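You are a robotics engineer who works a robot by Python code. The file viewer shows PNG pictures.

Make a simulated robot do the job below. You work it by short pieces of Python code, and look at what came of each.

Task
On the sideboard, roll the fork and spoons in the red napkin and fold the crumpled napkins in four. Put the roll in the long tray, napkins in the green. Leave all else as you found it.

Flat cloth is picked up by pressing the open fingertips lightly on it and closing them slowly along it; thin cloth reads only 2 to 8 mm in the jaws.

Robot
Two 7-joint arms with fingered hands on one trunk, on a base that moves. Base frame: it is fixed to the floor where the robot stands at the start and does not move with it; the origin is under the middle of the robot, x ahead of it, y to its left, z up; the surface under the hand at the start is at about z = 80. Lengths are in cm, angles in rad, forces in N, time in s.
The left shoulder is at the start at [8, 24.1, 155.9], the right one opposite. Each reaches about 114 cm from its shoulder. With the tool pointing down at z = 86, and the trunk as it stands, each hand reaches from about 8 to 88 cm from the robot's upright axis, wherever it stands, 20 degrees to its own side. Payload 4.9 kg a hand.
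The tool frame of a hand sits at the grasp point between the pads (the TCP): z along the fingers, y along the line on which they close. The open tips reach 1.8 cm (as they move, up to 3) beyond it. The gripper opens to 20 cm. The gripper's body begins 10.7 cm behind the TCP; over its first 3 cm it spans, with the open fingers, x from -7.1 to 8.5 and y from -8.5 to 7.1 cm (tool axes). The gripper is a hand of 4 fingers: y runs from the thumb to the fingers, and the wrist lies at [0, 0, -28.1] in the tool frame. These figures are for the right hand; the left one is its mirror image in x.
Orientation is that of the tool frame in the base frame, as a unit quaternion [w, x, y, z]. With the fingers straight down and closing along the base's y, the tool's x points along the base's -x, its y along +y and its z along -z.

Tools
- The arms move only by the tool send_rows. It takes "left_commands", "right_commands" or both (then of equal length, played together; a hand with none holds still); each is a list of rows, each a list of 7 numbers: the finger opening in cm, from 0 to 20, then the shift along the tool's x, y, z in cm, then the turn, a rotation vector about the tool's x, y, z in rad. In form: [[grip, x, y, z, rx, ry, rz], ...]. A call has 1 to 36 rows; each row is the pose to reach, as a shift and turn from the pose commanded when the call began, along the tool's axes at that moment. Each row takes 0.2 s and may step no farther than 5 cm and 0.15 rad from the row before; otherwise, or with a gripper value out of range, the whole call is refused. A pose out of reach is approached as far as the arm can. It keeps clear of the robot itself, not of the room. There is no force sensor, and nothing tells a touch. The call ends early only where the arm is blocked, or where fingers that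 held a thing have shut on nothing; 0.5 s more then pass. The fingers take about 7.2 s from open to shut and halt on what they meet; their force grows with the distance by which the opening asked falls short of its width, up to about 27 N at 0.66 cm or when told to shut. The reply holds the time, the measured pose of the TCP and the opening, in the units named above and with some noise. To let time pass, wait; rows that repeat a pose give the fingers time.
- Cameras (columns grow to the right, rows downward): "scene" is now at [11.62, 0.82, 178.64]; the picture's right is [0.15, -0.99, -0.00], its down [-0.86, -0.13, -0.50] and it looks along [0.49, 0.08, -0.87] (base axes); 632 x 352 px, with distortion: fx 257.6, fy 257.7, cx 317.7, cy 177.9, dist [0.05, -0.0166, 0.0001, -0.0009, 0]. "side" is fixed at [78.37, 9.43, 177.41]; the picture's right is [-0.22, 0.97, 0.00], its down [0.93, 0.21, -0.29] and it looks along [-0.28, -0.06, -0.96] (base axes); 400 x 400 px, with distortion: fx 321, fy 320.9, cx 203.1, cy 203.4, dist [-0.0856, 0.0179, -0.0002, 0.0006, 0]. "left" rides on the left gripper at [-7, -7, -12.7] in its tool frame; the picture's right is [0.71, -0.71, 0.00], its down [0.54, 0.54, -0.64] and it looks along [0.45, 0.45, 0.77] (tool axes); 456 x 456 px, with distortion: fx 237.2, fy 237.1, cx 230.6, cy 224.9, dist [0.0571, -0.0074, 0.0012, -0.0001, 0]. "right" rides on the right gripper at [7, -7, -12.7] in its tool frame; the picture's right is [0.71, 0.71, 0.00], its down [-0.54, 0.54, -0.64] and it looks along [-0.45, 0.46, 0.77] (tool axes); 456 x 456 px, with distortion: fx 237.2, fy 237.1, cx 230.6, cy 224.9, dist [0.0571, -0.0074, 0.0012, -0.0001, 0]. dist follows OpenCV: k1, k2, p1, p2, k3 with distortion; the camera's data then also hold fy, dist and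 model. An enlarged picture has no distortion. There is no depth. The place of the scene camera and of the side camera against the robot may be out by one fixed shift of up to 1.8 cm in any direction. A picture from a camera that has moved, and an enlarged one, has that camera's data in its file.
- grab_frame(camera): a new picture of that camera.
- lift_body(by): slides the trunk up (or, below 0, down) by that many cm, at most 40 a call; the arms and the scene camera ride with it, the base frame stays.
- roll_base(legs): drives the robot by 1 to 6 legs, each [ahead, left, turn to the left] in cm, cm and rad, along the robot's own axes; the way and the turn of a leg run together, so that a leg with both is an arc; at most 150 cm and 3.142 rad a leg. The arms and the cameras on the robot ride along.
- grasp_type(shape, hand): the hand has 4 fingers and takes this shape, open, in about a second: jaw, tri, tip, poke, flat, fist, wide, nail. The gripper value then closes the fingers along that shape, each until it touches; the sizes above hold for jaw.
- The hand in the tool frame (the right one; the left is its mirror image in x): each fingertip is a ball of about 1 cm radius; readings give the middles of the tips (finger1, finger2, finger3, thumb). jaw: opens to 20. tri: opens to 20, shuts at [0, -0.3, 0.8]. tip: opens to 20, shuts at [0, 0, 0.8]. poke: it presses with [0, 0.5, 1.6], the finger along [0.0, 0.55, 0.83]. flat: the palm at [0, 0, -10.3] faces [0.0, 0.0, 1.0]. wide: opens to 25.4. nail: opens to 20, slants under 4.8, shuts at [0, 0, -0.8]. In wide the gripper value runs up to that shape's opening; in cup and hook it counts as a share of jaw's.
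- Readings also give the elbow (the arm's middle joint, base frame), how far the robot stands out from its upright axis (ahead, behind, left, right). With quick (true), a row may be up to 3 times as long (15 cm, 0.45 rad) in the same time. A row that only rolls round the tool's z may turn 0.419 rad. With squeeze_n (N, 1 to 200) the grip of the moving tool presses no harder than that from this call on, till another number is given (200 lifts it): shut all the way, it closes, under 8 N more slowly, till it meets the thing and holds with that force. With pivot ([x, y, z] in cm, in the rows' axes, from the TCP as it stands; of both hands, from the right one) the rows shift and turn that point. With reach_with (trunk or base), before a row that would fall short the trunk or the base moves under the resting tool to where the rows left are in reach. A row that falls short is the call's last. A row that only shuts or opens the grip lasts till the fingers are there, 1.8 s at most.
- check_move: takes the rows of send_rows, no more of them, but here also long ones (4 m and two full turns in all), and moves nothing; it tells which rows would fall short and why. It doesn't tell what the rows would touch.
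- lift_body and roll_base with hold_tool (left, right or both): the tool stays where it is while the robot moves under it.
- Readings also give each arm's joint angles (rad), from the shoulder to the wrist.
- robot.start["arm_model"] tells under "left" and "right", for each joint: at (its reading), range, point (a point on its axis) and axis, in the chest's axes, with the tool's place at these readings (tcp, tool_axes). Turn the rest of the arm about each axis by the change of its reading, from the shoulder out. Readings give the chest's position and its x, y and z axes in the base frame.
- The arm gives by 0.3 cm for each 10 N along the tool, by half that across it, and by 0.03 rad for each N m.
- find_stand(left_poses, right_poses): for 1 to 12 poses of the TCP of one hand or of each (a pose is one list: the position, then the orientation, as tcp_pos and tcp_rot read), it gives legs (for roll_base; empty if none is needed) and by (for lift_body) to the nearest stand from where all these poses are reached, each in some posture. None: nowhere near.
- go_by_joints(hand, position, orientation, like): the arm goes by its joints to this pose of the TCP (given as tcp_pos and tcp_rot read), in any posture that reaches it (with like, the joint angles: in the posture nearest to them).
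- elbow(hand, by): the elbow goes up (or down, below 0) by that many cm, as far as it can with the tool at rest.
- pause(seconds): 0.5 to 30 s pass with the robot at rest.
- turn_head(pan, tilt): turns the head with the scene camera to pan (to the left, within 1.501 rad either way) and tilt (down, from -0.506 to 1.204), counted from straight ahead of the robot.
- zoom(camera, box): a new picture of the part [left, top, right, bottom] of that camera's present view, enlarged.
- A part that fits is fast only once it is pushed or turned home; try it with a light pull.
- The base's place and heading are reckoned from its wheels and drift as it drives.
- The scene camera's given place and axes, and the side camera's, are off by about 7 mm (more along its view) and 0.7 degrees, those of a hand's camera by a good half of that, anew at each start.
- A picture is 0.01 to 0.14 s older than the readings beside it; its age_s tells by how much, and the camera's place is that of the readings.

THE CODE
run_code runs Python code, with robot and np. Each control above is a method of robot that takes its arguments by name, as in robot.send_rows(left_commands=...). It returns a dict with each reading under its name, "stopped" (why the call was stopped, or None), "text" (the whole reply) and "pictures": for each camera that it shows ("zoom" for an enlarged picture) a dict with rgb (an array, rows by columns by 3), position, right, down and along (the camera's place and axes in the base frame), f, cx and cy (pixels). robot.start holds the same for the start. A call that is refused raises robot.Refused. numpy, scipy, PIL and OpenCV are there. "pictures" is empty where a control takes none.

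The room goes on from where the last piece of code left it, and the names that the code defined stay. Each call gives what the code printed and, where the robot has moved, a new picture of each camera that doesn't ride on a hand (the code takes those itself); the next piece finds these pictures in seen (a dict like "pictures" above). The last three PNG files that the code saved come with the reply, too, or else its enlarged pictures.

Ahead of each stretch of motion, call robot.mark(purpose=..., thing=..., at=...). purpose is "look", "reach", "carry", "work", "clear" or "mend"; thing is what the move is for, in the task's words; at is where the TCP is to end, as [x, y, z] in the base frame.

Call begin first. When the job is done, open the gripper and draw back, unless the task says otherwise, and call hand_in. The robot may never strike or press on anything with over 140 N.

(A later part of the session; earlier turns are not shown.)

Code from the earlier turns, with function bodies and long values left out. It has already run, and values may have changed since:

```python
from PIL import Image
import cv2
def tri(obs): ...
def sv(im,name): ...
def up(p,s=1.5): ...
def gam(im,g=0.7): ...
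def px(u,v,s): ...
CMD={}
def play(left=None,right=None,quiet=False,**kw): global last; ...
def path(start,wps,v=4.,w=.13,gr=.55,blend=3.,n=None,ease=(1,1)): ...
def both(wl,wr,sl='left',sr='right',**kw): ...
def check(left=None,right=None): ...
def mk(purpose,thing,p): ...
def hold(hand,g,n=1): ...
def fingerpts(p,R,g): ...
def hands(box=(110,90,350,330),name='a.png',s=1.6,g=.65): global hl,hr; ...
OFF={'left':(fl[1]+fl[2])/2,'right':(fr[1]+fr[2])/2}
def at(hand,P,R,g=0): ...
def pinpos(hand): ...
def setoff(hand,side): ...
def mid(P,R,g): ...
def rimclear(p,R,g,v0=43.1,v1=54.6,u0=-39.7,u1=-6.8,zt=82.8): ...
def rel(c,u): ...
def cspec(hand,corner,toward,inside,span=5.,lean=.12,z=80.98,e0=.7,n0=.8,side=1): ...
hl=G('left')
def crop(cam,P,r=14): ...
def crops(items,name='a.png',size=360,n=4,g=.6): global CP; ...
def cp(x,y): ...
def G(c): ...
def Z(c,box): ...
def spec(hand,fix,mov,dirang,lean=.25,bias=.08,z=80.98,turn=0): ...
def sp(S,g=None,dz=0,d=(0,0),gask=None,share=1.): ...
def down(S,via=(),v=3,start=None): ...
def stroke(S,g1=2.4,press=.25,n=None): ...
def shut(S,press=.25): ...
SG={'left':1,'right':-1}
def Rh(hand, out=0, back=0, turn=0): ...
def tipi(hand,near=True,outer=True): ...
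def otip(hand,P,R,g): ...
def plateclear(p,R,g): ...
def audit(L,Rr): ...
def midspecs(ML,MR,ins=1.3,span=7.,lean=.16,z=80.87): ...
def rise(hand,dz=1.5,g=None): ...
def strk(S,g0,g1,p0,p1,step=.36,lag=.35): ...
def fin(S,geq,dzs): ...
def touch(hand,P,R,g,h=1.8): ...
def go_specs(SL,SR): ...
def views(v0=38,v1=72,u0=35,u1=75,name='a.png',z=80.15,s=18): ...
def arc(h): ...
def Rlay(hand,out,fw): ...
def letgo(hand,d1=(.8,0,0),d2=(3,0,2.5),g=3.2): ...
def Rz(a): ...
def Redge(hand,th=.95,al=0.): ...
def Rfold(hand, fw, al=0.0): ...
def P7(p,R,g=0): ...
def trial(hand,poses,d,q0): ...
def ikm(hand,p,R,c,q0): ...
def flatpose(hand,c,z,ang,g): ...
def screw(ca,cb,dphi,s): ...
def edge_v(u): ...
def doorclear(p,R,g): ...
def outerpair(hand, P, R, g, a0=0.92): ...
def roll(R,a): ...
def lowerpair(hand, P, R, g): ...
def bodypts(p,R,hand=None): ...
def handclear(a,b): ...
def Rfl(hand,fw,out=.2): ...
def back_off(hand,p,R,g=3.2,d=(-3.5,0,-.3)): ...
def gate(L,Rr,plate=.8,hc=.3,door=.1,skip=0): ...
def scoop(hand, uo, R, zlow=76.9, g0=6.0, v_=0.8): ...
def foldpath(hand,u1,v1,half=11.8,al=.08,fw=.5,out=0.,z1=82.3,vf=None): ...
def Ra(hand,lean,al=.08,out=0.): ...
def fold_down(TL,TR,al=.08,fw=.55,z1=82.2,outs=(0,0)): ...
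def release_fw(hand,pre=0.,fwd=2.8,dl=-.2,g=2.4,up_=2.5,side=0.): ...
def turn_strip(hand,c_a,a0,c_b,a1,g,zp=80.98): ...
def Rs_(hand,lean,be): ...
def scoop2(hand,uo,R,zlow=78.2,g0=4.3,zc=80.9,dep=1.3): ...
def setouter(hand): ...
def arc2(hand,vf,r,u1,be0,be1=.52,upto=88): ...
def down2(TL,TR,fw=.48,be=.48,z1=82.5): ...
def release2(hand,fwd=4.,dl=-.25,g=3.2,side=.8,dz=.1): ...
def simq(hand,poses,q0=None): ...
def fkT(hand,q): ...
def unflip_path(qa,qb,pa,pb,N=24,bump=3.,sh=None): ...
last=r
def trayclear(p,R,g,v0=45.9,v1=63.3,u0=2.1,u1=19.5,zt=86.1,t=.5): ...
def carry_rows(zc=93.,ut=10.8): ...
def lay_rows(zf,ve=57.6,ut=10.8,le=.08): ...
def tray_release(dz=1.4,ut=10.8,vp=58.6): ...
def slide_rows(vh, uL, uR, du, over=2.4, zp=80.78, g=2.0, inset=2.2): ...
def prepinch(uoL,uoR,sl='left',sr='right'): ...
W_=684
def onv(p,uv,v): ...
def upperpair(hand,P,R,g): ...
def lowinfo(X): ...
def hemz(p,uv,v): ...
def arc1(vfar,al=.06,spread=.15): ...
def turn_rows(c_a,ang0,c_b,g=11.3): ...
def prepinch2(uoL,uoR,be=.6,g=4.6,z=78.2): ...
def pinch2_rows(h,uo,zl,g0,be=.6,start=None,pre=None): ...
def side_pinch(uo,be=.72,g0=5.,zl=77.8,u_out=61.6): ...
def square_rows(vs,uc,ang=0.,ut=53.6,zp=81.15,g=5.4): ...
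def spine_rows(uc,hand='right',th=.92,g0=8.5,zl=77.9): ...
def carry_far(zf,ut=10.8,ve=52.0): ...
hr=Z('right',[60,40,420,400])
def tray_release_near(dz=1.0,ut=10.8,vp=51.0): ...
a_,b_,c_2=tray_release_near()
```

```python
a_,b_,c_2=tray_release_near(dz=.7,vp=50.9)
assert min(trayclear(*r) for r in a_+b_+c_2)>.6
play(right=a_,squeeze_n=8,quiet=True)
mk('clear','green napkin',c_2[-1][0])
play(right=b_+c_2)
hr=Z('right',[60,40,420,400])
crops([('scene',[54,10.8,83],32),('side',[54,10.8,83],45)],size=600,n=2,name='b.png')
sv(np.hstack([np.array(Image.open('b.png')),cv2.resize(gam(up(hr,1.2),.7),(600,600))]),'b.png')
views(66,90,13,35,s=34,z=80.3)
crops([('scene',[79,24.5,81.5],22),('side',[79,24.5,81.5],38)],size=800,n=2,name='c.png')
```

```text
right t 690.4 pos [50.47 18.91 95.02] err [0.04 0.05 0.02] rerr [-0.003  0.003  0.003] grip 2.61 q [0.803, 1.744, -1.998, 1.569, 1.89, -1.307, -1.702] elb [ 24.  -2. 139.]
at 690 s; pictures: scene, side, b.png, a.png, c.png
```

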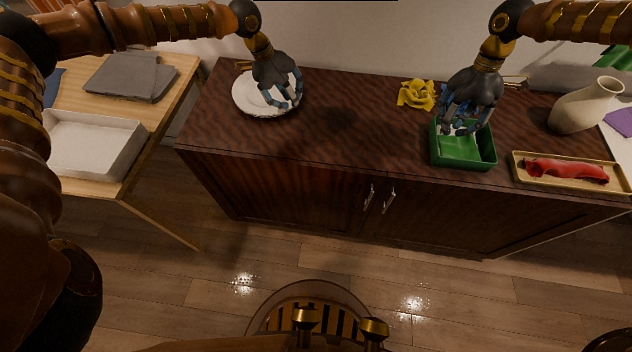

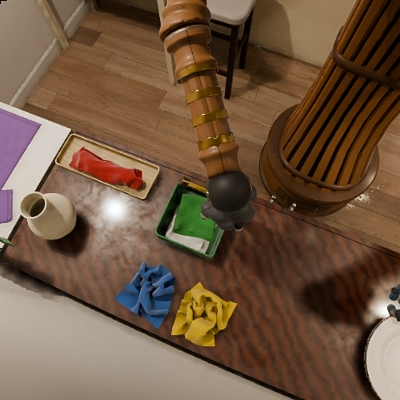

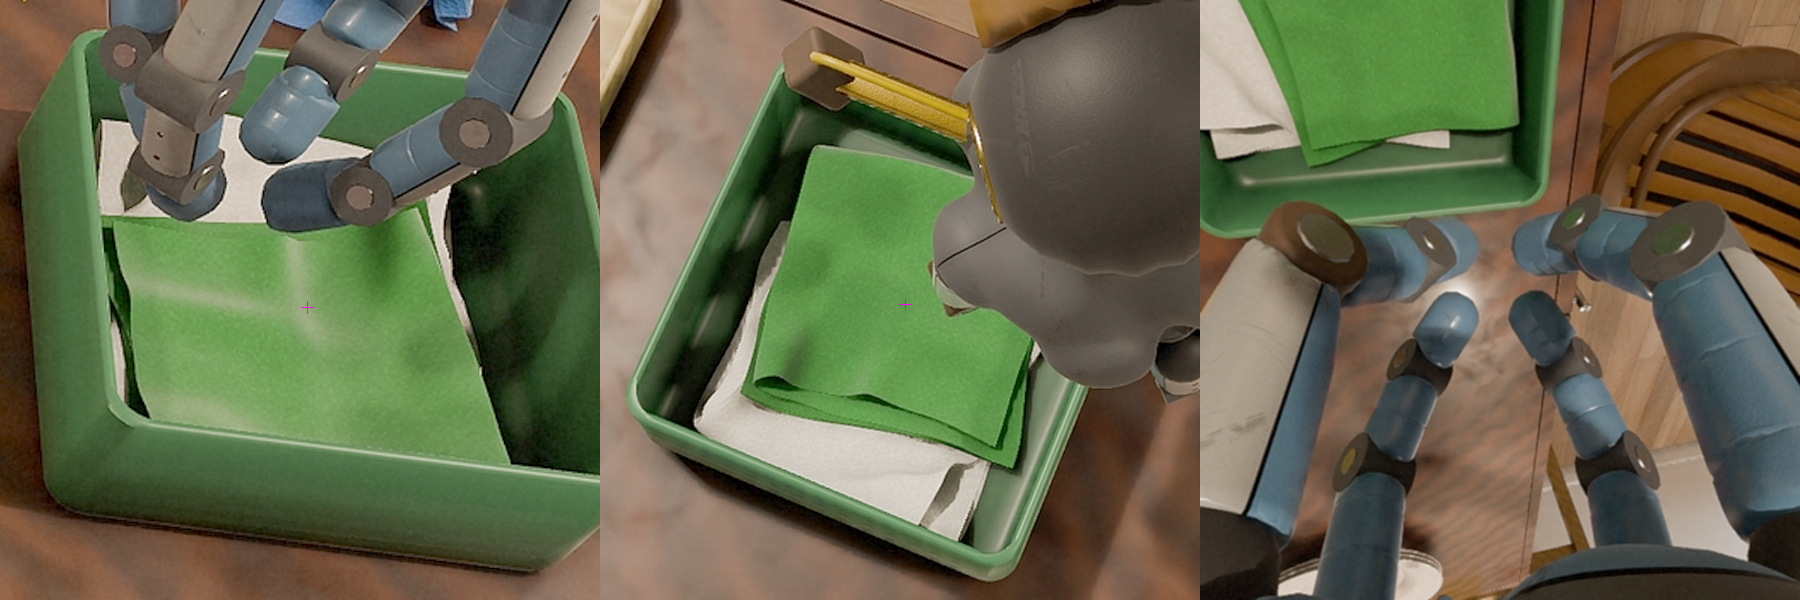

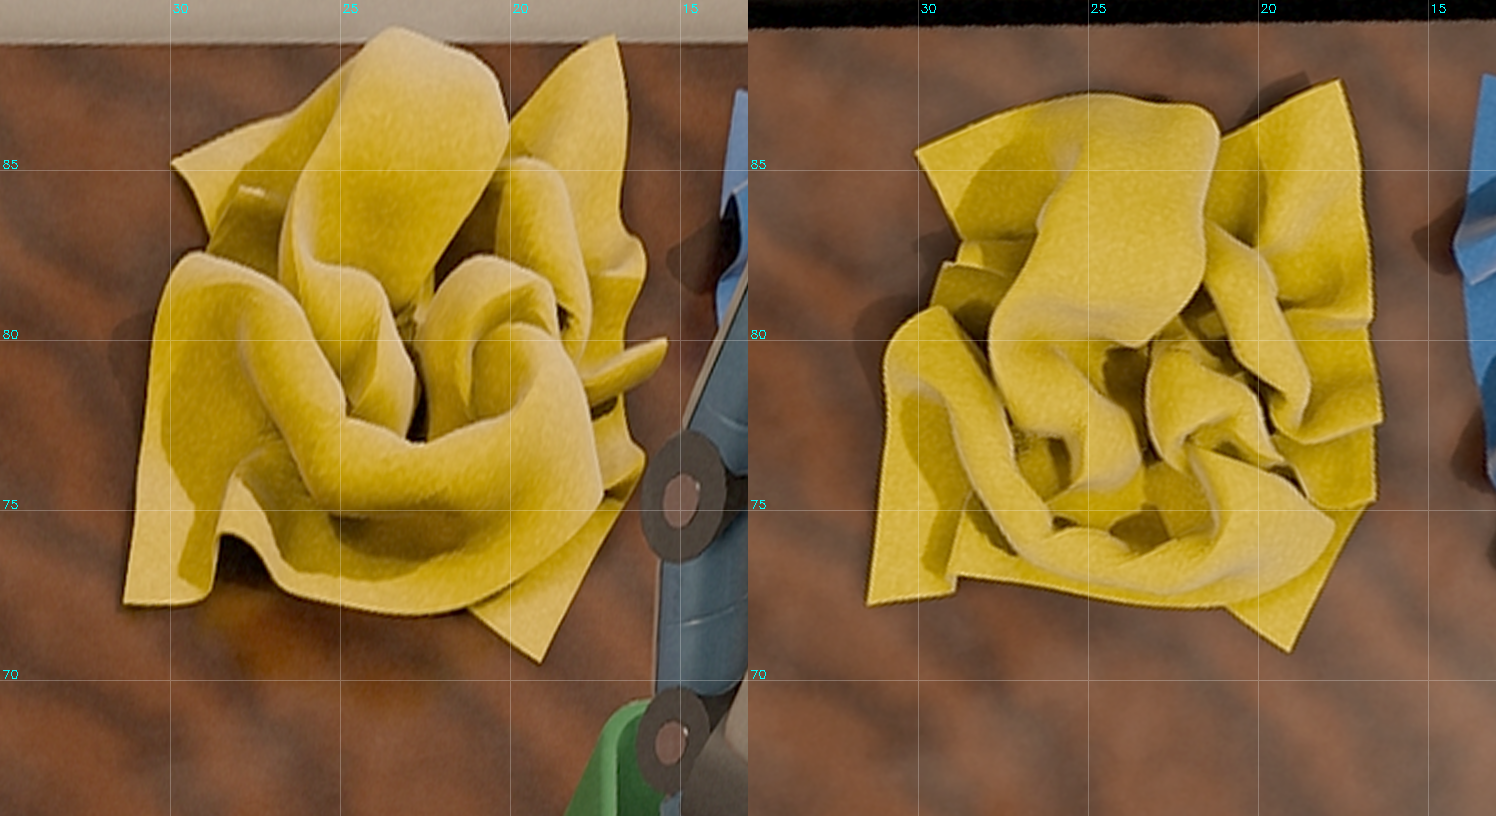

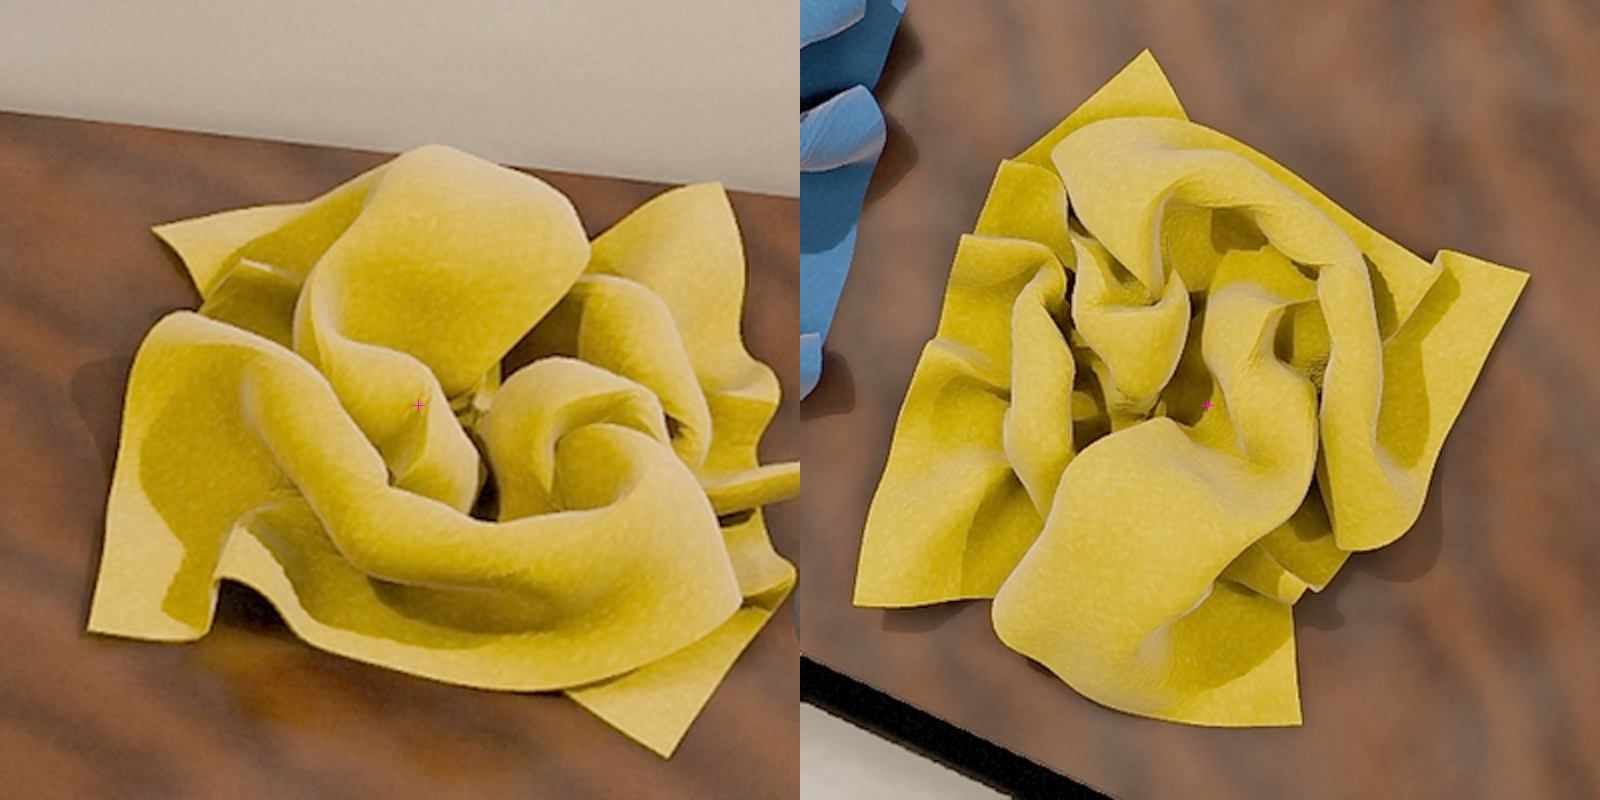

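```python
for nm,a,b in[('NL',(87,631),(1530,274)),('NR',(668,757),(1147,49)),('fold',(742,600),(1053,155)),('x',(563,691),(1189,120))]:
    print(nm,tri([cp(*a),cp(*b)]))
RL=Rh('left',.5,.33);RR=Rh('right',.25,.36);gL,gR=1.4,1.3
PL=np.array([73.2,30.45,80.75]);PR=np.array([71.85,19.25,80.75])
wl=[otip('left',[66,44,88],Rh('left',.45,.25),1.8),otip('left',PL+[-1,1,2.6],RL,gL)]+touch('left',PL,RL,gL,2.)[1:]
wr=[otip('right',[63,19.5,91.5],Rh('right',.12,.15),1.8),otip('right',PR+[-.8,0,4.2],RR,gR),otip('right',PR+[-.2,0,.7],RR,gR),otip('right',PR,RR,gR)]
L,Rr=both(wl,wr,v=[3.,2.5,1.2,.5],blend=1.5)
audit(L,Rr);check(L,Rr)
print([handclear(a,b) for a,b in zip(L,Rr)][-6:],[float(trayclear(*r)) for r in Rr])
for h,P in(('left',L[-1]),('right',Rr[-1])):
    F=fingerpts(*P);print(h,[F[i*25][0].round(1) for i in range(4)],[F[i*25+8][0].round(1) for i in range(4)])
print(simq('left',L)[::4],simq('right',Rr)[::4])
```

```text
NL (array([72.2 , 31.45, 80.33]), [0.07, 0.07])
NR (array([70.81, 19.04, 80.04]), [0.07, 0.07])
fold (array([74.56, 17.75, 81.15]), [0.13, 0.13])
x (array([72.2 , 21.09, 80.17]), [0.09, 0.09])
n 21 plate 6.76 hands 1.65 green tray L/R 7.71 1.1 lowest 79.75 79.75
left hand would fall short: row 19, 20, 21 (row 19: the arm is stretched; short by 0.6 cm and 0.0 rad; the last pose is in reach with the trunk moved by -5.0 cm; with reach_with the robot looks for a place from which the rows are in reach)
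left fingertips at the last pose, as now bent (base frame): [[77.0, 18.1, 80.7], [76.1, 15.5, 82.1], [79.0, 15.0, 83.1], [79.9, 17.6, 81.7]]
right fingertips at the last pose, as now bent (base frame): [[73.6, 6.5, 80.5], [73.9, 9.6, 81.2], [76.9, 9.1, 82.4], [76.6, 6.1, 81.6]]
[4.23, 2.54, 2.01, 1.68, 1.65, 1.65] [6.77, 6.65, 6.46, 6.14, 5.78, 5.31, 4.84, 4.2, 3.24, 2.61, 2.03, 1.85, 1.51, 1.25, 1.26, 1.24, 1.2, 1.21, 1.2, 1.22, 1.23]
left [array([75.1, 28.3, 82.6]), array([72.8, 28.3, 81.8]), array([73.2, 30.4, 80.8]), array([75.5, 30.4, 81.5])] [array([75.9, 27.8, 85.6]), array([70.3, 27.8, 83.7]), array([71.3, 32.9, 81.1]), array([76.8, 32.9, 83. ])]
right [array([71.8, 19.2, 80.8]), array([71.6, 21.5, 81.3]), array([73.8, 21.5, 82.1]), array([74. , 19.2, 81.6])] [array([69.7, 17.1, 81.6]), array([69.2, 22.7, 82.9]), array([74.6, 22.7, 84.9]), array([75.1, 17.1, 83.6])]
[[ 0.78  1.48 -1.8   1.57  1.64 -1.06 -1.64  0.  ]
 [ 0.6   1.44 -1.77  1.46  1.59 -0.98 -1.58  0.  ]
 [ 0.4   1.39 -1.74  1.28  1.57 -0.9  -1.56  0.  ]
 [ 0.17  1.33 -1.69  1.    1.58 -0.83 -1.65  0.  ]
 [-0.15  1.26 -1.55  0.49  1.7  -0.78 -1.95  0.01]
 [-0.31  1.24 -1.44  0.19  1.79 -0.77 -2.17  0.77]] [[ 0.8   1.73 -2.    1.54  1.89 -1.3  -1.72  0.  ]
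 [ 0.78  1.69 -1.97  1.46  1.81 -1.15 -1.75  0.  ]
 [ 0.76  1.6  -1.95  1.34  1.72 -0.97 -1.82  0.  ]
 [ 0.75  1.47 -1.92  1.19  1.7  -0.8  -1.98  0.  ]
 [ 0.71  1.4  -1.91  1.09  1.7  -0.77 -2.06  0.  ]
 [ 0.7   1.38 -1.91  1.05  1.71 -0.76 -2.08  0.  ]]
at 690 s; pictures: scene, side
```

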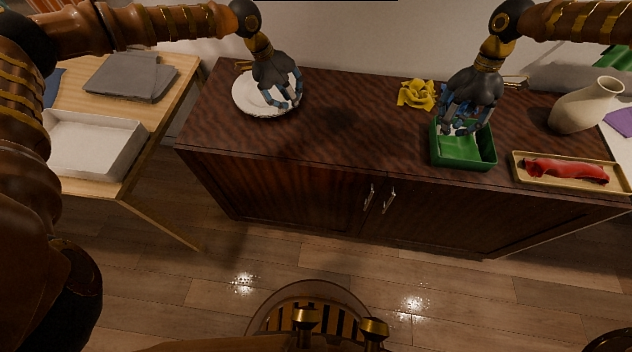

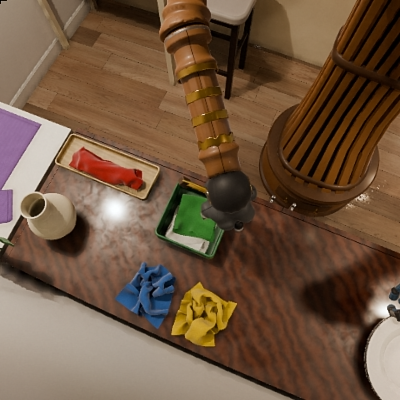

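```python
for out,back,turn in[(.35,.5,-.2),(.25,.56,-.35),(.15,.62,-.55),(.2,.6,-.45),(.3,.52,-.3)]:
    R=Rh('left',out,back,turn);P=otip('left',PL,R,gL);F=fingerpts(*P)
    q=simq('left',[P],q0=np.array([-0.15,1.26,-1.55,0.6,1.7,-0.78,-1.95]))[-1]
    print(out,back,turn,q,'hc',handclear(P,otip('right',PR,Rh('right',.3,.33),gR)),[F[i*25][0].round(1).tolist() for i in range(4)],'kn',round(min(F[i*25+8][0][2] for i in range(4))-1.25,2))
```

```text
0.35 0.5 -0.2 [-0.2   1.25 -1.62  0.48  1.61 -0.67 -2.05  0.  ] hc 0.59 [[74.4, 27.9, 82.6], [72.4, 28.3, 81.5], [73.2, 30.4, 80.8], [75.3, 30.0, 81.9]] kn 79.8
0.25 0.56 -0.35 [-0.17  1.26 -1.67  0.55  1.54 -0.64 -2.07  0.  ] hc 0.5 [[74.0, 27.7, 82.5], [72.1, 28.4, 81.3], [73.2, 30.4, 80.8], [75.1, 29.8, 82.0]] kn 79.86
0.15 0.62 -0.55 [-0.13  1.25 -1.69  0.62  1.5  -0.61 -2.19  0.  ] hc 1.32 [[73.4, 27.5, 82.4], [71.8, 28.5, 81.0], [73.2, 30.4, 80.8], [74.9, 29.4, 82.1]] kn 79.89
0.2 0.6 -0.45 [-0.14  1.25 -1.69  0.61  1.51 -0.62 -2.11  0.  ] hc 0.91 [[73.7, 27.6, 82.5], [71.9, 28.4, 81.1], [73.2, 30.4, 80.8], [75.0, 29.6, 82.1]] kn 79.86
0.3 0.52 -0.3 [-0.21  1.25 -1.61  0.46  1.61 -0.68 -2.15  0.  ] hc 0.42 [[74.2, 27.7, 82.6], [72.2, 28.4, 81.4], [73.2, 30.4, 80.8], [75.2, 29.8, 81.9]] kn 79.85
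at 690 s; pictures: none, as the robot has not moved
```

```python
RL=Rh('left',.21,.6,-.45);RR=Rh('right',.3,.33)
wl=[otip('left',[66,44,88],Rh('left',.25,.42,-.25),1.8),otip('left',PL+[-1,1.3,2.6],RL,gL)]+touch('left',PL,RL,gL,2.)[1:]
wr=[otip('right',[63,19.5,91.5],Rh('right',.12,.15),1.8),otip('right',PR+[-.8,0,4.2],RR,gR),otip('right',PR+[-.2,0,.7],RR,gR),otip('right',PR,RR,gR)]
L,Rr=both(wl,wr,v=[3.,2.5,1.2,.5],blend=1.5)
gate(L,Rr);check(L,Rr);print(min(trayclear(*r) for r in Rr))
```

```text
n 21 plate 6.79 hands 0.93 tray 1.27 door 9
every row is in reach
left fingertips at the last pose, as now bent (base frame): [[77.2, 18.1, 80.7], [75.2, 15.9, 81.2], [77.2, 14.4, 83.0], [79.3, 16.7, 82.5]]
right fingertips at the last pose, as now bent (base frame): [[73.6, 6.5, 80.5], [73.8, 9.6, 81.4], [76.9, 9.1, 82.4], [76.6, 6.1, 81.5]]
1.37
at 690 s; pictures: scene, side
```

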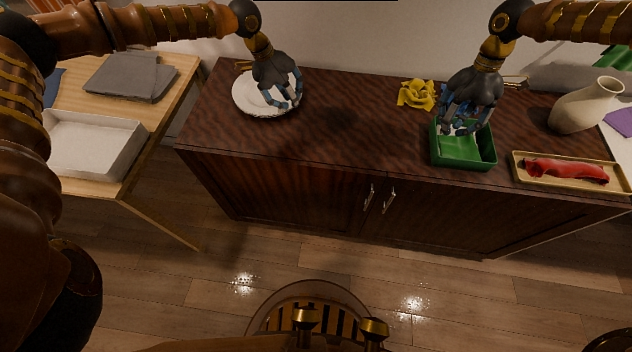

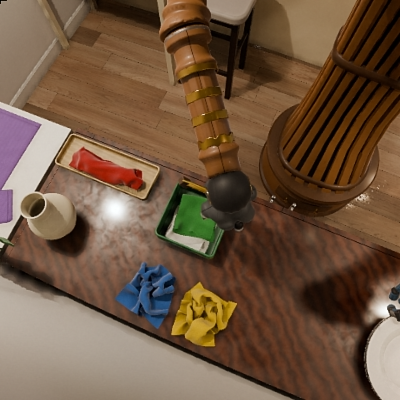

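```python
mk('reach','yellow napkin',PR)
play(L,Rr)
hands(box=(110,90,350,330),s=1.4)
zp=80.75
wl=[otip('left',[71.5,40,zp],Rh('left',.25,.52,-.32),gL),otip('left',[65,51.5,zp],Rh('left',.28,.42,-.15),gL),otip('left',[54,61.8,zp],Rh('left',.27,.35),gL),otip('left',[43.2,66.2,zp],Rh('left',.25,.35),gL)]
wr=[otip('right',[71.8,24.5,zp],Rh('right',.25,.35),gR),otip('right',[65.5,33.5,zp],Rh('right',.22,.4),gR),otip('right',[54,40.8,zp],Rh('right',.22,.42),gR),otip('right',[43.2,42.7,zp],Rh('right',.22,.42),gR)]
L,Rr=both(wl,wr,v=1.8,blend=3,ease=(1.5,1.5))
gate(L,Rr);check(L,Rr);print(min(trayclear(*r) for r in Rr));print(simq('right',Rr)[::5]);print([round(float(np.linalg.norm(a[0]-b[0])),1) for a,b in zip(L,Rr)])
```

```text
left t 695.1 pos [73.14 29.16 82.41] err [ 0.01 -0.21  0.13] rerr [-0.001 -0.007 -0.   ] grip 1.4 q [-0.099, 1.248, -1.665, 0.688, 1.424, -0.623, -2.061] elb [ 31.  67. 118.]
right t 695.1 pos [72.55 20.01 82.27] err [-0.05 -0.12  0.09] rerr [ 0.003  0.002 -0.002] grip 1.36 q [0.712, 1.36, -1.857, 1.033, 1.754, -0.815, -2.15] elb [ 26.   2. 122.]
n 31 plate 8.04 hands 1.0 tray 0.82 door 9
every row is in reach
left fingertips at the last pose, as now bent (base frame): [[53.8, 58.0, 80.9], [53.1, 55.8, 81.3], [55.3, 55.4, 82.1], [55.9, 57.6, 81.6]]
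right fingertips at the last pose, as now bent (base frame): [[49.9, 34.9, 80.9], [49.9, 37.1, 81.2], [52.1, 36.8, 82.2], [51.9, 34.4, 81.7]]
0.93
[[ 0.69  1.35 -1.85  1.    1.76 -0.82 -2.17  0.  ]
 [ 0.65  1.4  -1.94  1.13  1.62 -0.74 -1.9   0.  ]
 [ 0.64  1.46 -2.02  1.37  1.39 -0.67 -1.53  0.  ]
 [ 0.66  1.47 -2.05  1.58  1.13 -0.71 -1.21  0.  ]
 [ 0.68  1.44 -2.04  1.77  0.92 -0.81 -0.99  0.  ]
 [ 0.73  1.4  -2.06  1.96  0.77 -0.92 -0.83  0.  ]
 [ 0.76  1.38 -2.08  2.07  0.68 -1.   -0.75  0.  ]]
[9.3, 9.6, 10.0, 10.3, 10.6, 10.9, 11.3, 11.7, 12.1, 12.5, 12.8, 13.2, 13.7, 14.3, 14.9, 15.4, 15.8, 16.2, 16.7, 17.1, 17.6, 18.2, 18.8, 19.3, 19.7, 20.1, 20.5, 20.9, 21.3, 21.5, 21.6]
at 695 s; pictures: scene, side, a.png
```

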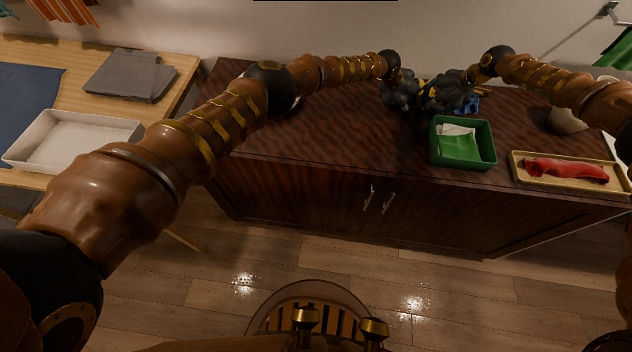

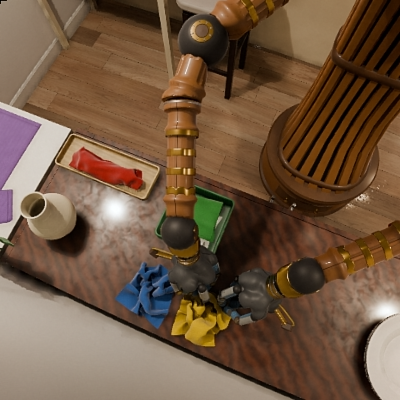

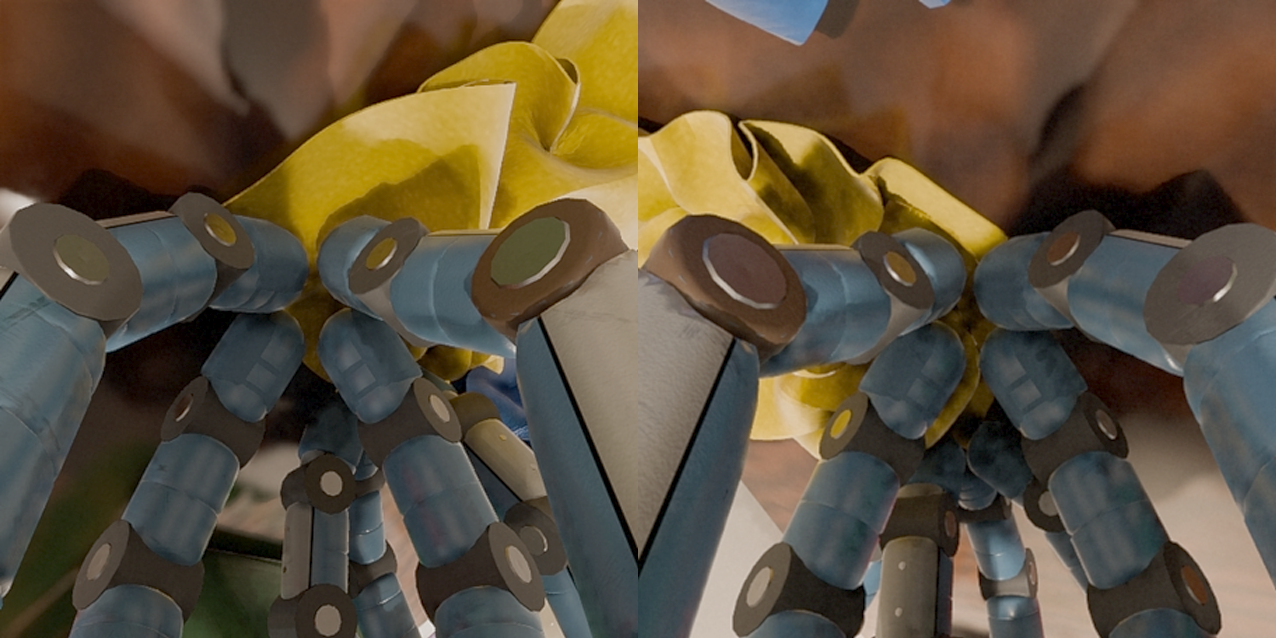

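```python
mk('work','yellow napkin',[43.2,42.7,zp])
play(L,Rr)
views(36,76,30,72,s=17)
```

```text
left t 701.7 pos [43.86 65.24 82.42] err [-0.1   0.    0.25] rerr [-0.007 -0.009 -0.004] grip 1.36 q [0.939, 1.36, -2.044, 2.065, 0.841, -0.923, -1.037] elb [ 17. 108. 122.]
right t 701.7 pos [43.91 43.69 82.41] err [0.06 0.02 0.24] rerr [-0.    -0.002 -0.006] grip 1.33 q [0.73, 1.424, -2.107, 2.084, 0.672, -0.979, -0.681] elb [ 25.   0. 124.]
at 702 s; pictures: scene, side, a.png
```

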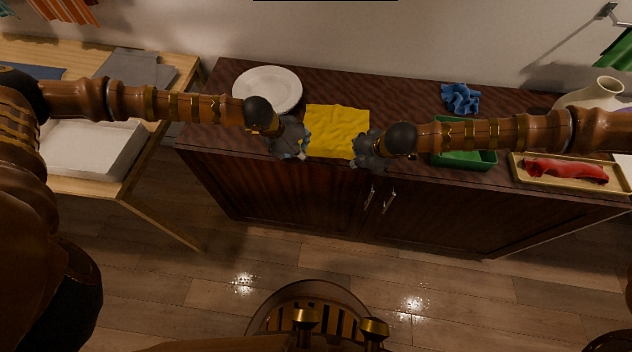

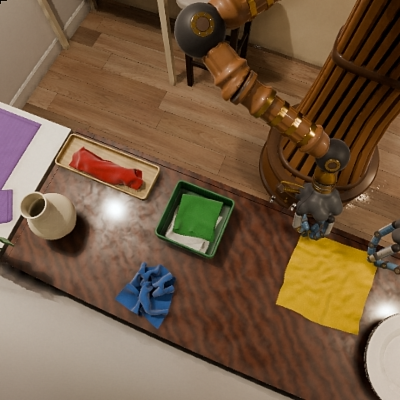

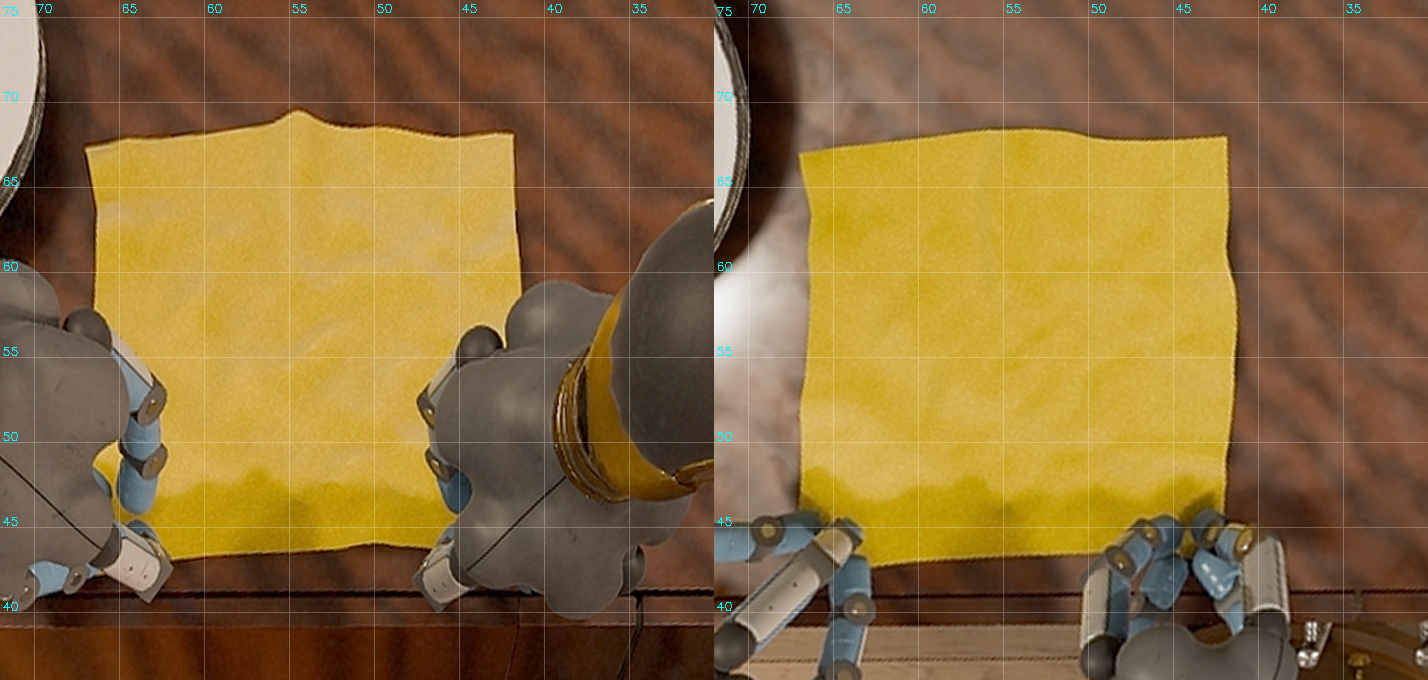

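```python
L,Rr=slide_rows((40.93,41.93),67.0,41.9,0.)
L2,R2=prepinch(65.9,43.2,L[-1],Rr[-1])
gate(L+L2,Rr+R2,door=-1);check(L+L2,Rr+R2)
mk('work','yellow napkin',Rr[-1][0])
play(L,Rr)
views(32,68,35,73,s=19)
```

```text
n 26 plate 10.81 hands 3.01 tray 16.74 door 1.32
every row is in reach
left fingertips at the last pose, as now bent (base frame): [[45.4, 57.3, 78.6], [44.7, 55.1, 78.5], [46.1, 54.7, 80.5], [46.7, 57.1, 80.5]]
right fingertips at the last pose, as now bent (base frame): [[42.2, 38.5, 78.7], [42.3, 40.7, 78.6], [43.8, 40.6, 80.5], [43.6, 38.2, 80.5]]
left t 705.0 pos [43.2  63.67 82.44] err [-0.08  0.04  0.14] rerr [-0.    -0.007 -0.002] grip 1.95 q [0.908, 1.351, -2.033, 2.07, 0.853, -0.958, -1.014] elb [ 18. 107. 121.]
right t 705.0 pos [43.31 45.3  82.39] err [0.03 0.03 0.09] rerr [ 0.001  0.001 -0.001] grip 1.99 q [0.7, 1.445, -2.087, 2.046, 0.827, -0.922, -0.742] elb [ 26.   1. 125.]
at 705 s; pictures: scene, side, a.png
```

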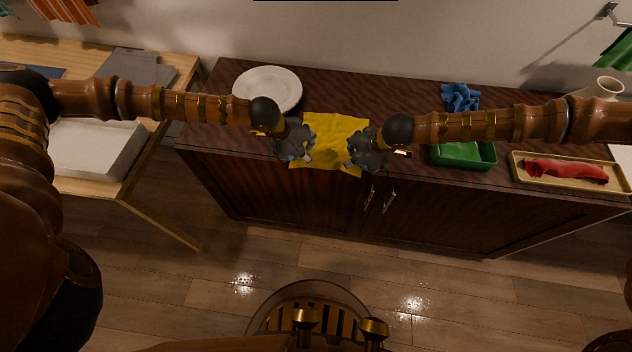

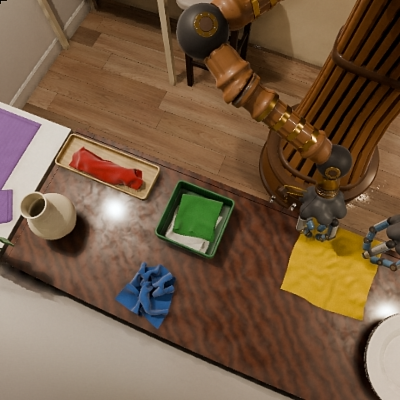

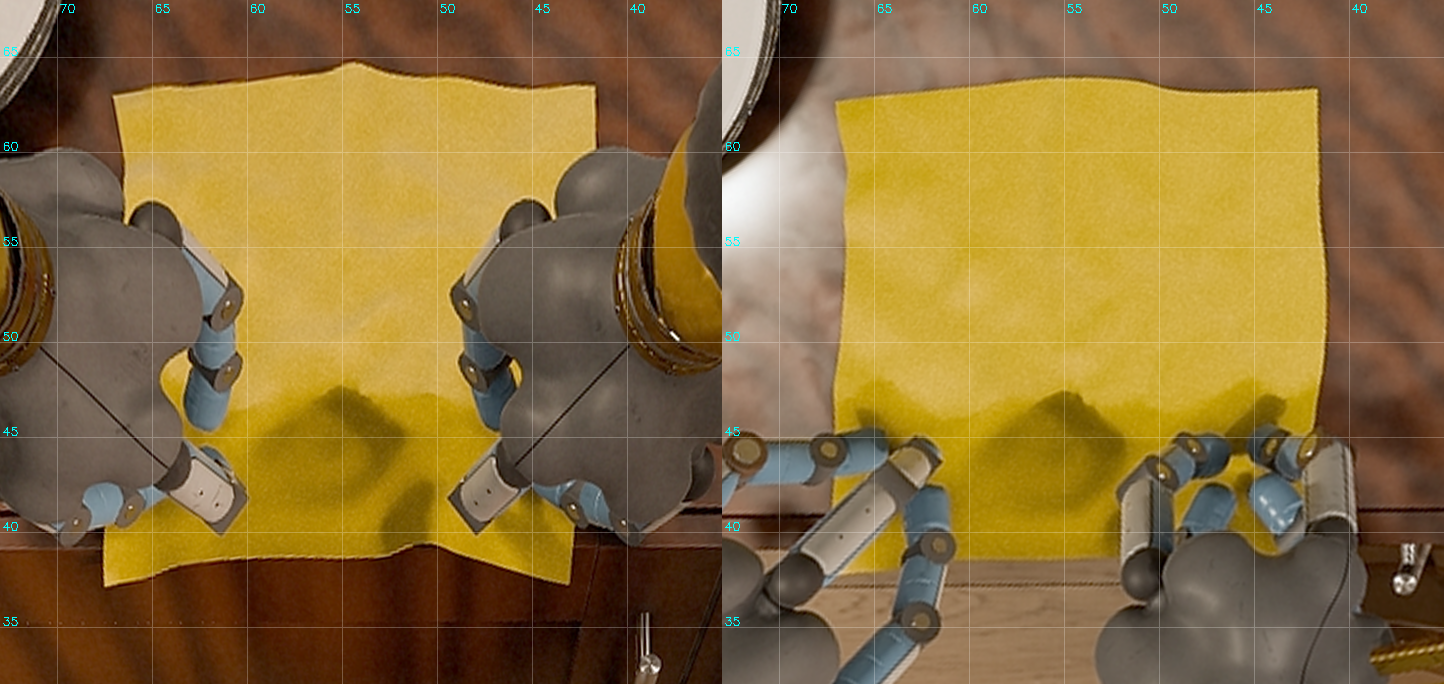

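```python
pl,pr=CMD['left'],CMD['right']
L,Rr=both([(pl[0]+[-.7,.1,0],pl[1],pl[2])],[(pr[0]+[-.7,-.45,0],pr[1],pr[2])],v=.5,ease=(.5,.5))
play(L,Rr,quiet=True)
L2,R2=prepinch(66.1,43.6)
gate(L2[3:],R2[3:])
mk('reach','yellow napkin',[37.5,44.4,81])
play(L2,R2)
hands(box=(110,90,350,330),s=1.5)
views(32,68,35,73,s=16,name='b.png')
```

```text
n 9 plate 18.45 hands 2.81 tray 19.02 door 1.32
left t 709.3 pos [34.97 63.28 80.  ] err [-0.07  0.09 -0.03] rerr [-0.001  0.002 -0.   ] grip 5.93 q [0.925, 1.114, -2.452, 2.274, -0.304, -1.445, -0.572] elb [ 14. 104. 110.]
right t 709.3 pos [35.13 46.5  80.02] err [ 0.08 -0.   -0.01] rerr [0.001 0.001 0.001] grip 6.04 q [0.49, 1.216, -2.41, 2.208, -0.094, -1.648, -0.253] elb [ 27.  10. 115.]
at 709 s; pictures: scene, side, a.png, b.png
```

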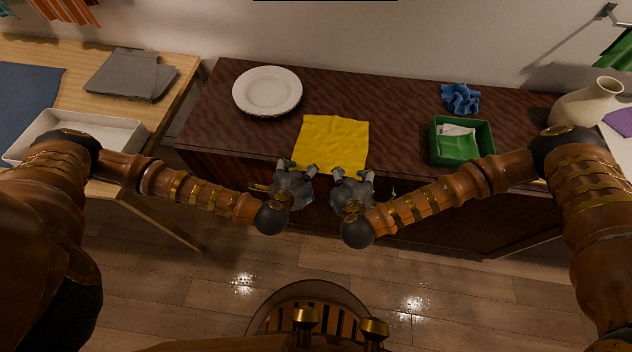

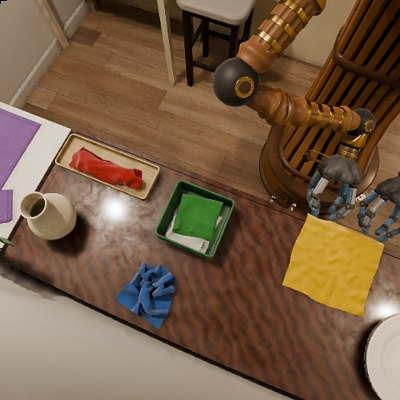

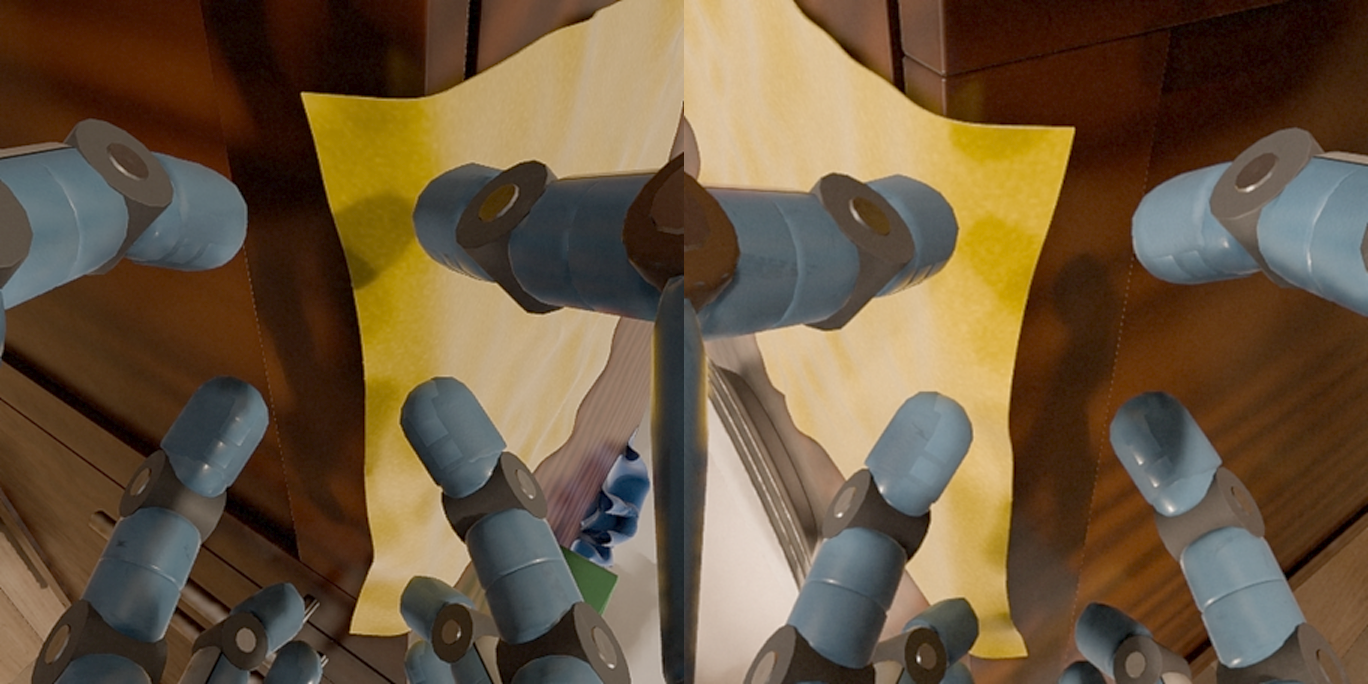

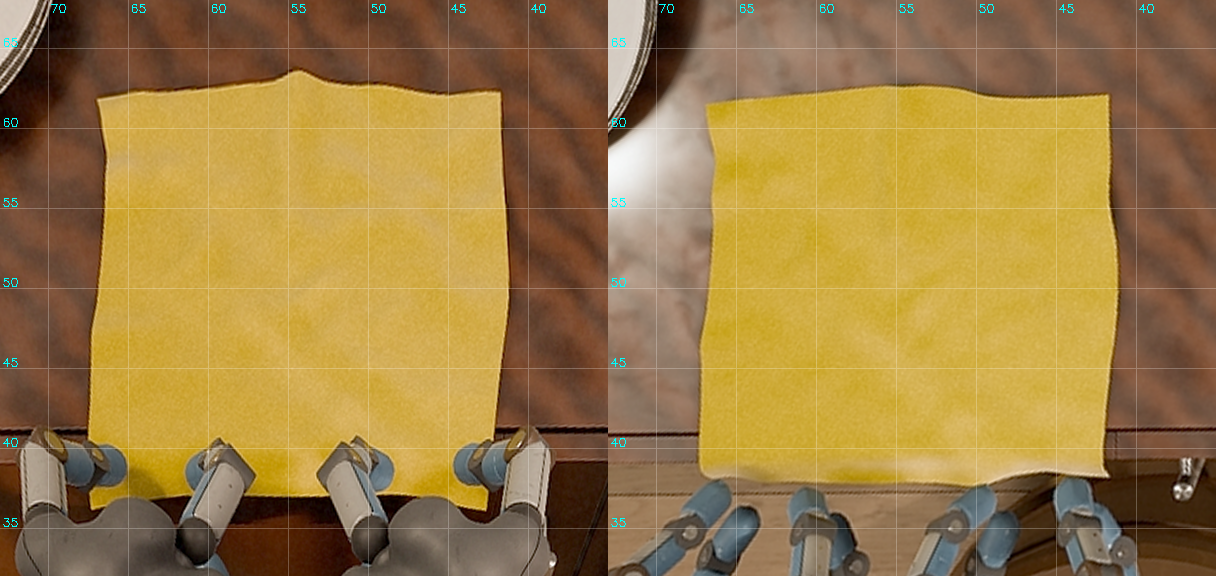

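```python
print('L',tri([(hl,px(302,94,1.5)),(hr,px(1027-W_,656,1.5))]))
print('R',tri([(hr,px(1074-W_,128,1.5)),(hl,px(350,633,1.5))]))
for v in(37.3,37.8,38.3):
    print(v,onv(hl,px(332,200,1.5),v),onv(hl,px(360,330,1.5),v),onv(hl,px(365,480,1.5),v),'|',onv(hr,px(1055-W_,210,1.5),v),onv(hr,px(1021-W_,330,1.5),v),onv(hr,px(1013-W_,480,1.5),v))
```

```text
L (array([37.15, 67.98, 77.66]), [0.1, 0.1])
R (array([37.21, 42.3 , 77.66]), [0.14, 0.14])
37.3 [37.3  65.43 78.06] [37.3  61.64 78.76] [37.3  54.87 78.72] | [37.3  44.18 78.13] [37.3  47.43 78.98] [37.3  53.69 79.02]
37.8 [37.8  65.07 77.64] [37.8  61.12 78.37] [37.8  54.05 78.33] | [37.8  44.56 77.69] [37.8  47.95 78.58] [37.8  54.5  78.62]
38.3 [38.3  64.71 77.22] [38.3  60.59 77.98] [38.3  53.23 77.94] | [38.3  44.93 77.25] [38.3  48.47 78.18] [38.3  55.31 78.22]
at 709 s; pictures: none, as the robot has not moved
```

```python
def scoop3(UO,zl=76.4,g0=7.):
    W={}
    for h in UO:
        R=Redge(h,.92,.06);uo=UO[h];ev=edge_v(uo)
        W[h]=[otip(h,[ev-3.3,uo,zl],R,g0),otip(h,[ev-1.2,uo,zl],R,g0),otip(h,[ev-1.2,uo,78.5],R,4.4),mid([ev-1.15,uo-SG[h]*.92,80.6],R,2.6)]
    return both(W['left'],W['right'],v=1.,blend=.5,ease=(.5,0))
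UO={'left':66.3,'right':43.6}
L,Rr=scoop3(UO)
gate(L,Rr)
play(L,Rr,squeeze_n=8,quiet=True)
play(hold('left',0,2),hold('right',0,2),squeeze_n=8)
for h in UO: OFF[h]=np.array(last[h+'_fingertips']).mean(0);print(last[h+'_fingertips'],pinpos(h).round(2))
hands(box=(110,90,350,330),s=1.5)
L,Rr=arc1(57.3)
gate(L,Rr,door=-.3);check(L,Rr);print(simq('left',L)[::4],simq('right',Rr)[::4])
```

```text
n 13 plate 19.84 hands 1.9 tray 20.15 door 0.2
left t 714.7 pos [37.26 65.42 81.1 ] err [-0.06  0.    0.02] rerr [-0.001 -0.006 -0.006] grip 0.0 q [0.955, 1.161, -2.423, 2.272, -0.271, -1.4, -0.572] elb [ 14. 106. 112.]
right t 714.7 pos [37.68 44.48 81.06] err [ 0.08 -0.   -0.02] rerr [ 0.     0.002 -0.003] grip 0.0 q [0.541, 1.26, -2.391, 2.211, -0.068, -1.6, -0.267] elb [ 27.   8. 116.]
[[-1.3, 0.21, 1.06], [-0.19, 1.13, 1.2], [1.04, -0.04, 1.26], [0.04, -1.12, 0.99]] [38.15 65.41 80.32]
[[1.33, 0.1, 1.09], [0.07, 0.97, 1.24], [-1.17, -0.03, 1.36], [0.0, -1.05, 1.14]] [38.53 44.5  80.32]
n 15 plate 15.25 hands 8.23 tray 20.72 door 0.55
every row is in reach
left fingertips at the last pose, as now bent (base frame): [[55.0, 58.0, 90.5], [54.9, 56.5, 90.5], [56.5, 56.1, 90.3], [56.8, 57.6, 90.6]]
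right fingertips at the last pose, as now bent (base frame): [[51.3, 35.4, 90.6], [51.7, 36.8, 90.4], [53.3, 36.7, 90.4], [53.0, 35.3, 90.5]]
[[ 0.94  1.16 -2.4   2.27 -0.24 -1.4  -0.58  0.  ]
 [ 0.95  1.23 -2.3   2.38 -0.01 -1.43 -0.65  0.  ]
 [ 0.9   1.37 -1.97  2.32  0.68 -1.36 -0.84  0.  ]
 [ 0.77  1.42 -1.77  1.94  1.31 -1.38 -1.2   0.  ]] [[ 0.55  1.27 -2.39  2.21 -0.06 -1.58 -0.27  0.  ]
 [ 0.58  1.33 -2.29  2.32  0.13 -1.57 -0.33  0.  ]
 [ 0.65  1.47 -2.01  2.28  0.72 -1.35 -0.57  0.  ]
 [ 0.62  1.5  -1.82  1.91  1.35 -1.29 -1.05  0.  ]]
at 715 s; pictures: scene, side, a.png
```

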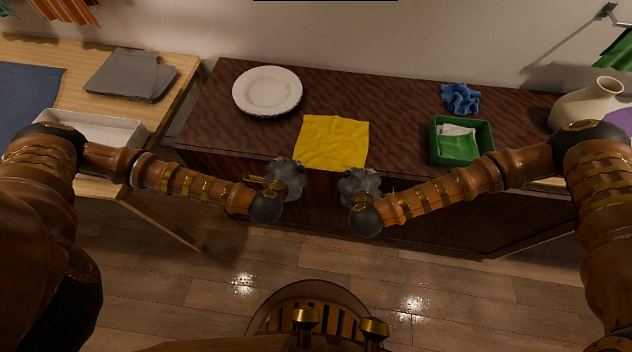

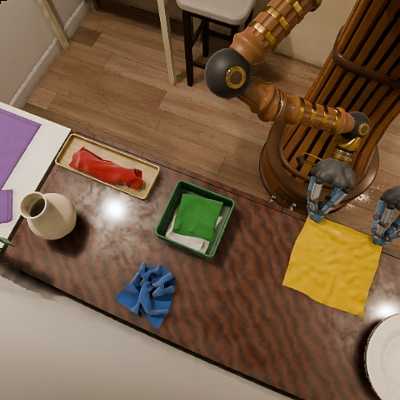

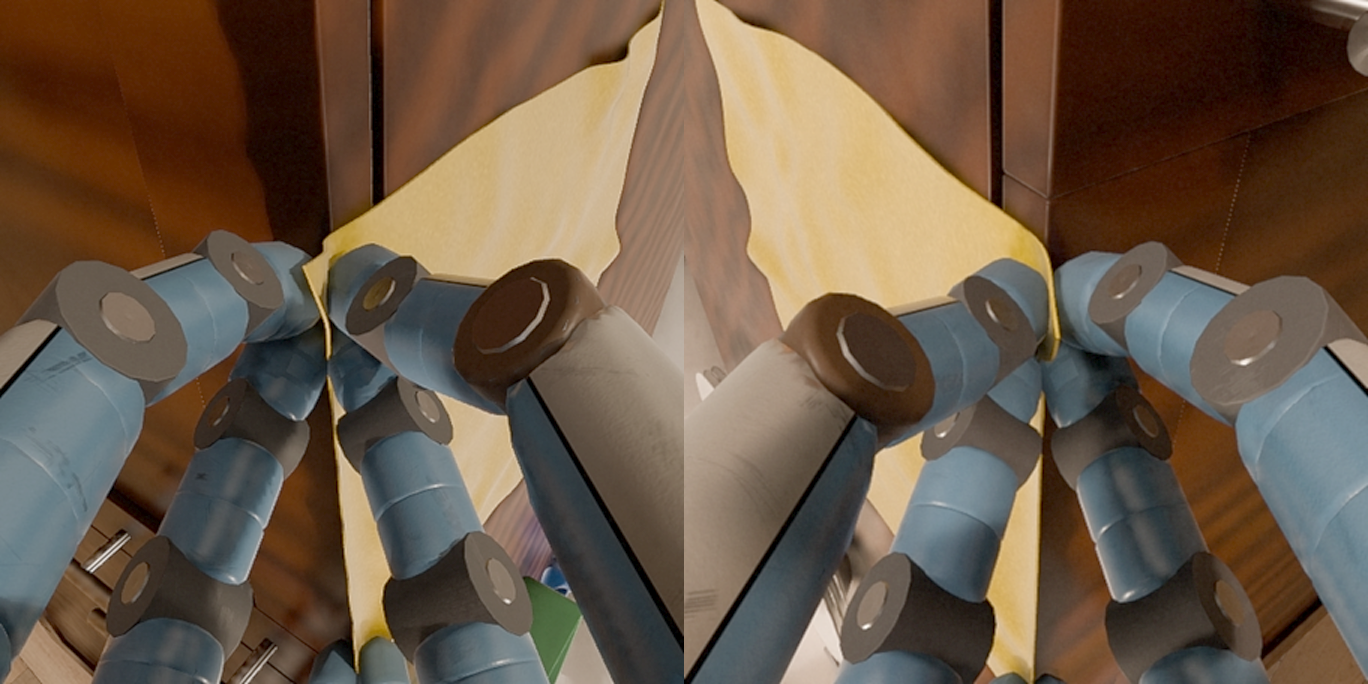

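```python
mk('work','yellow napkin',[55.5,44,83])
play(L,Rr,squeeze_n=8)
views(34,66,35,73,s=19)
hands(box=(110,90,350,330),s=1.3,name='b.png')
```

```text
left t 718.2 pos [45.44 65.54 91.66] err [-0.18 -0.03  0.03] rerr [-0.005 -0.003 -0.002] grip 0.0 q [0.737, 1.473, -1.78, 1.861, 1.45, -1.358, -1.267] elb [ 24. 102. 128.]
right t 718.2 pos [45.57 44.36 91.73] err [0.01 0.02 0.02] rerr [ 0.004  0.    -0.001] grip 0.0 q [0.579, 1.532, -1.824, 1.817, 1.501, -1.29, -1.131] elb [ 30.   6. 130.]
at 720 s; pictures: scene, side, a.png, b.png
```

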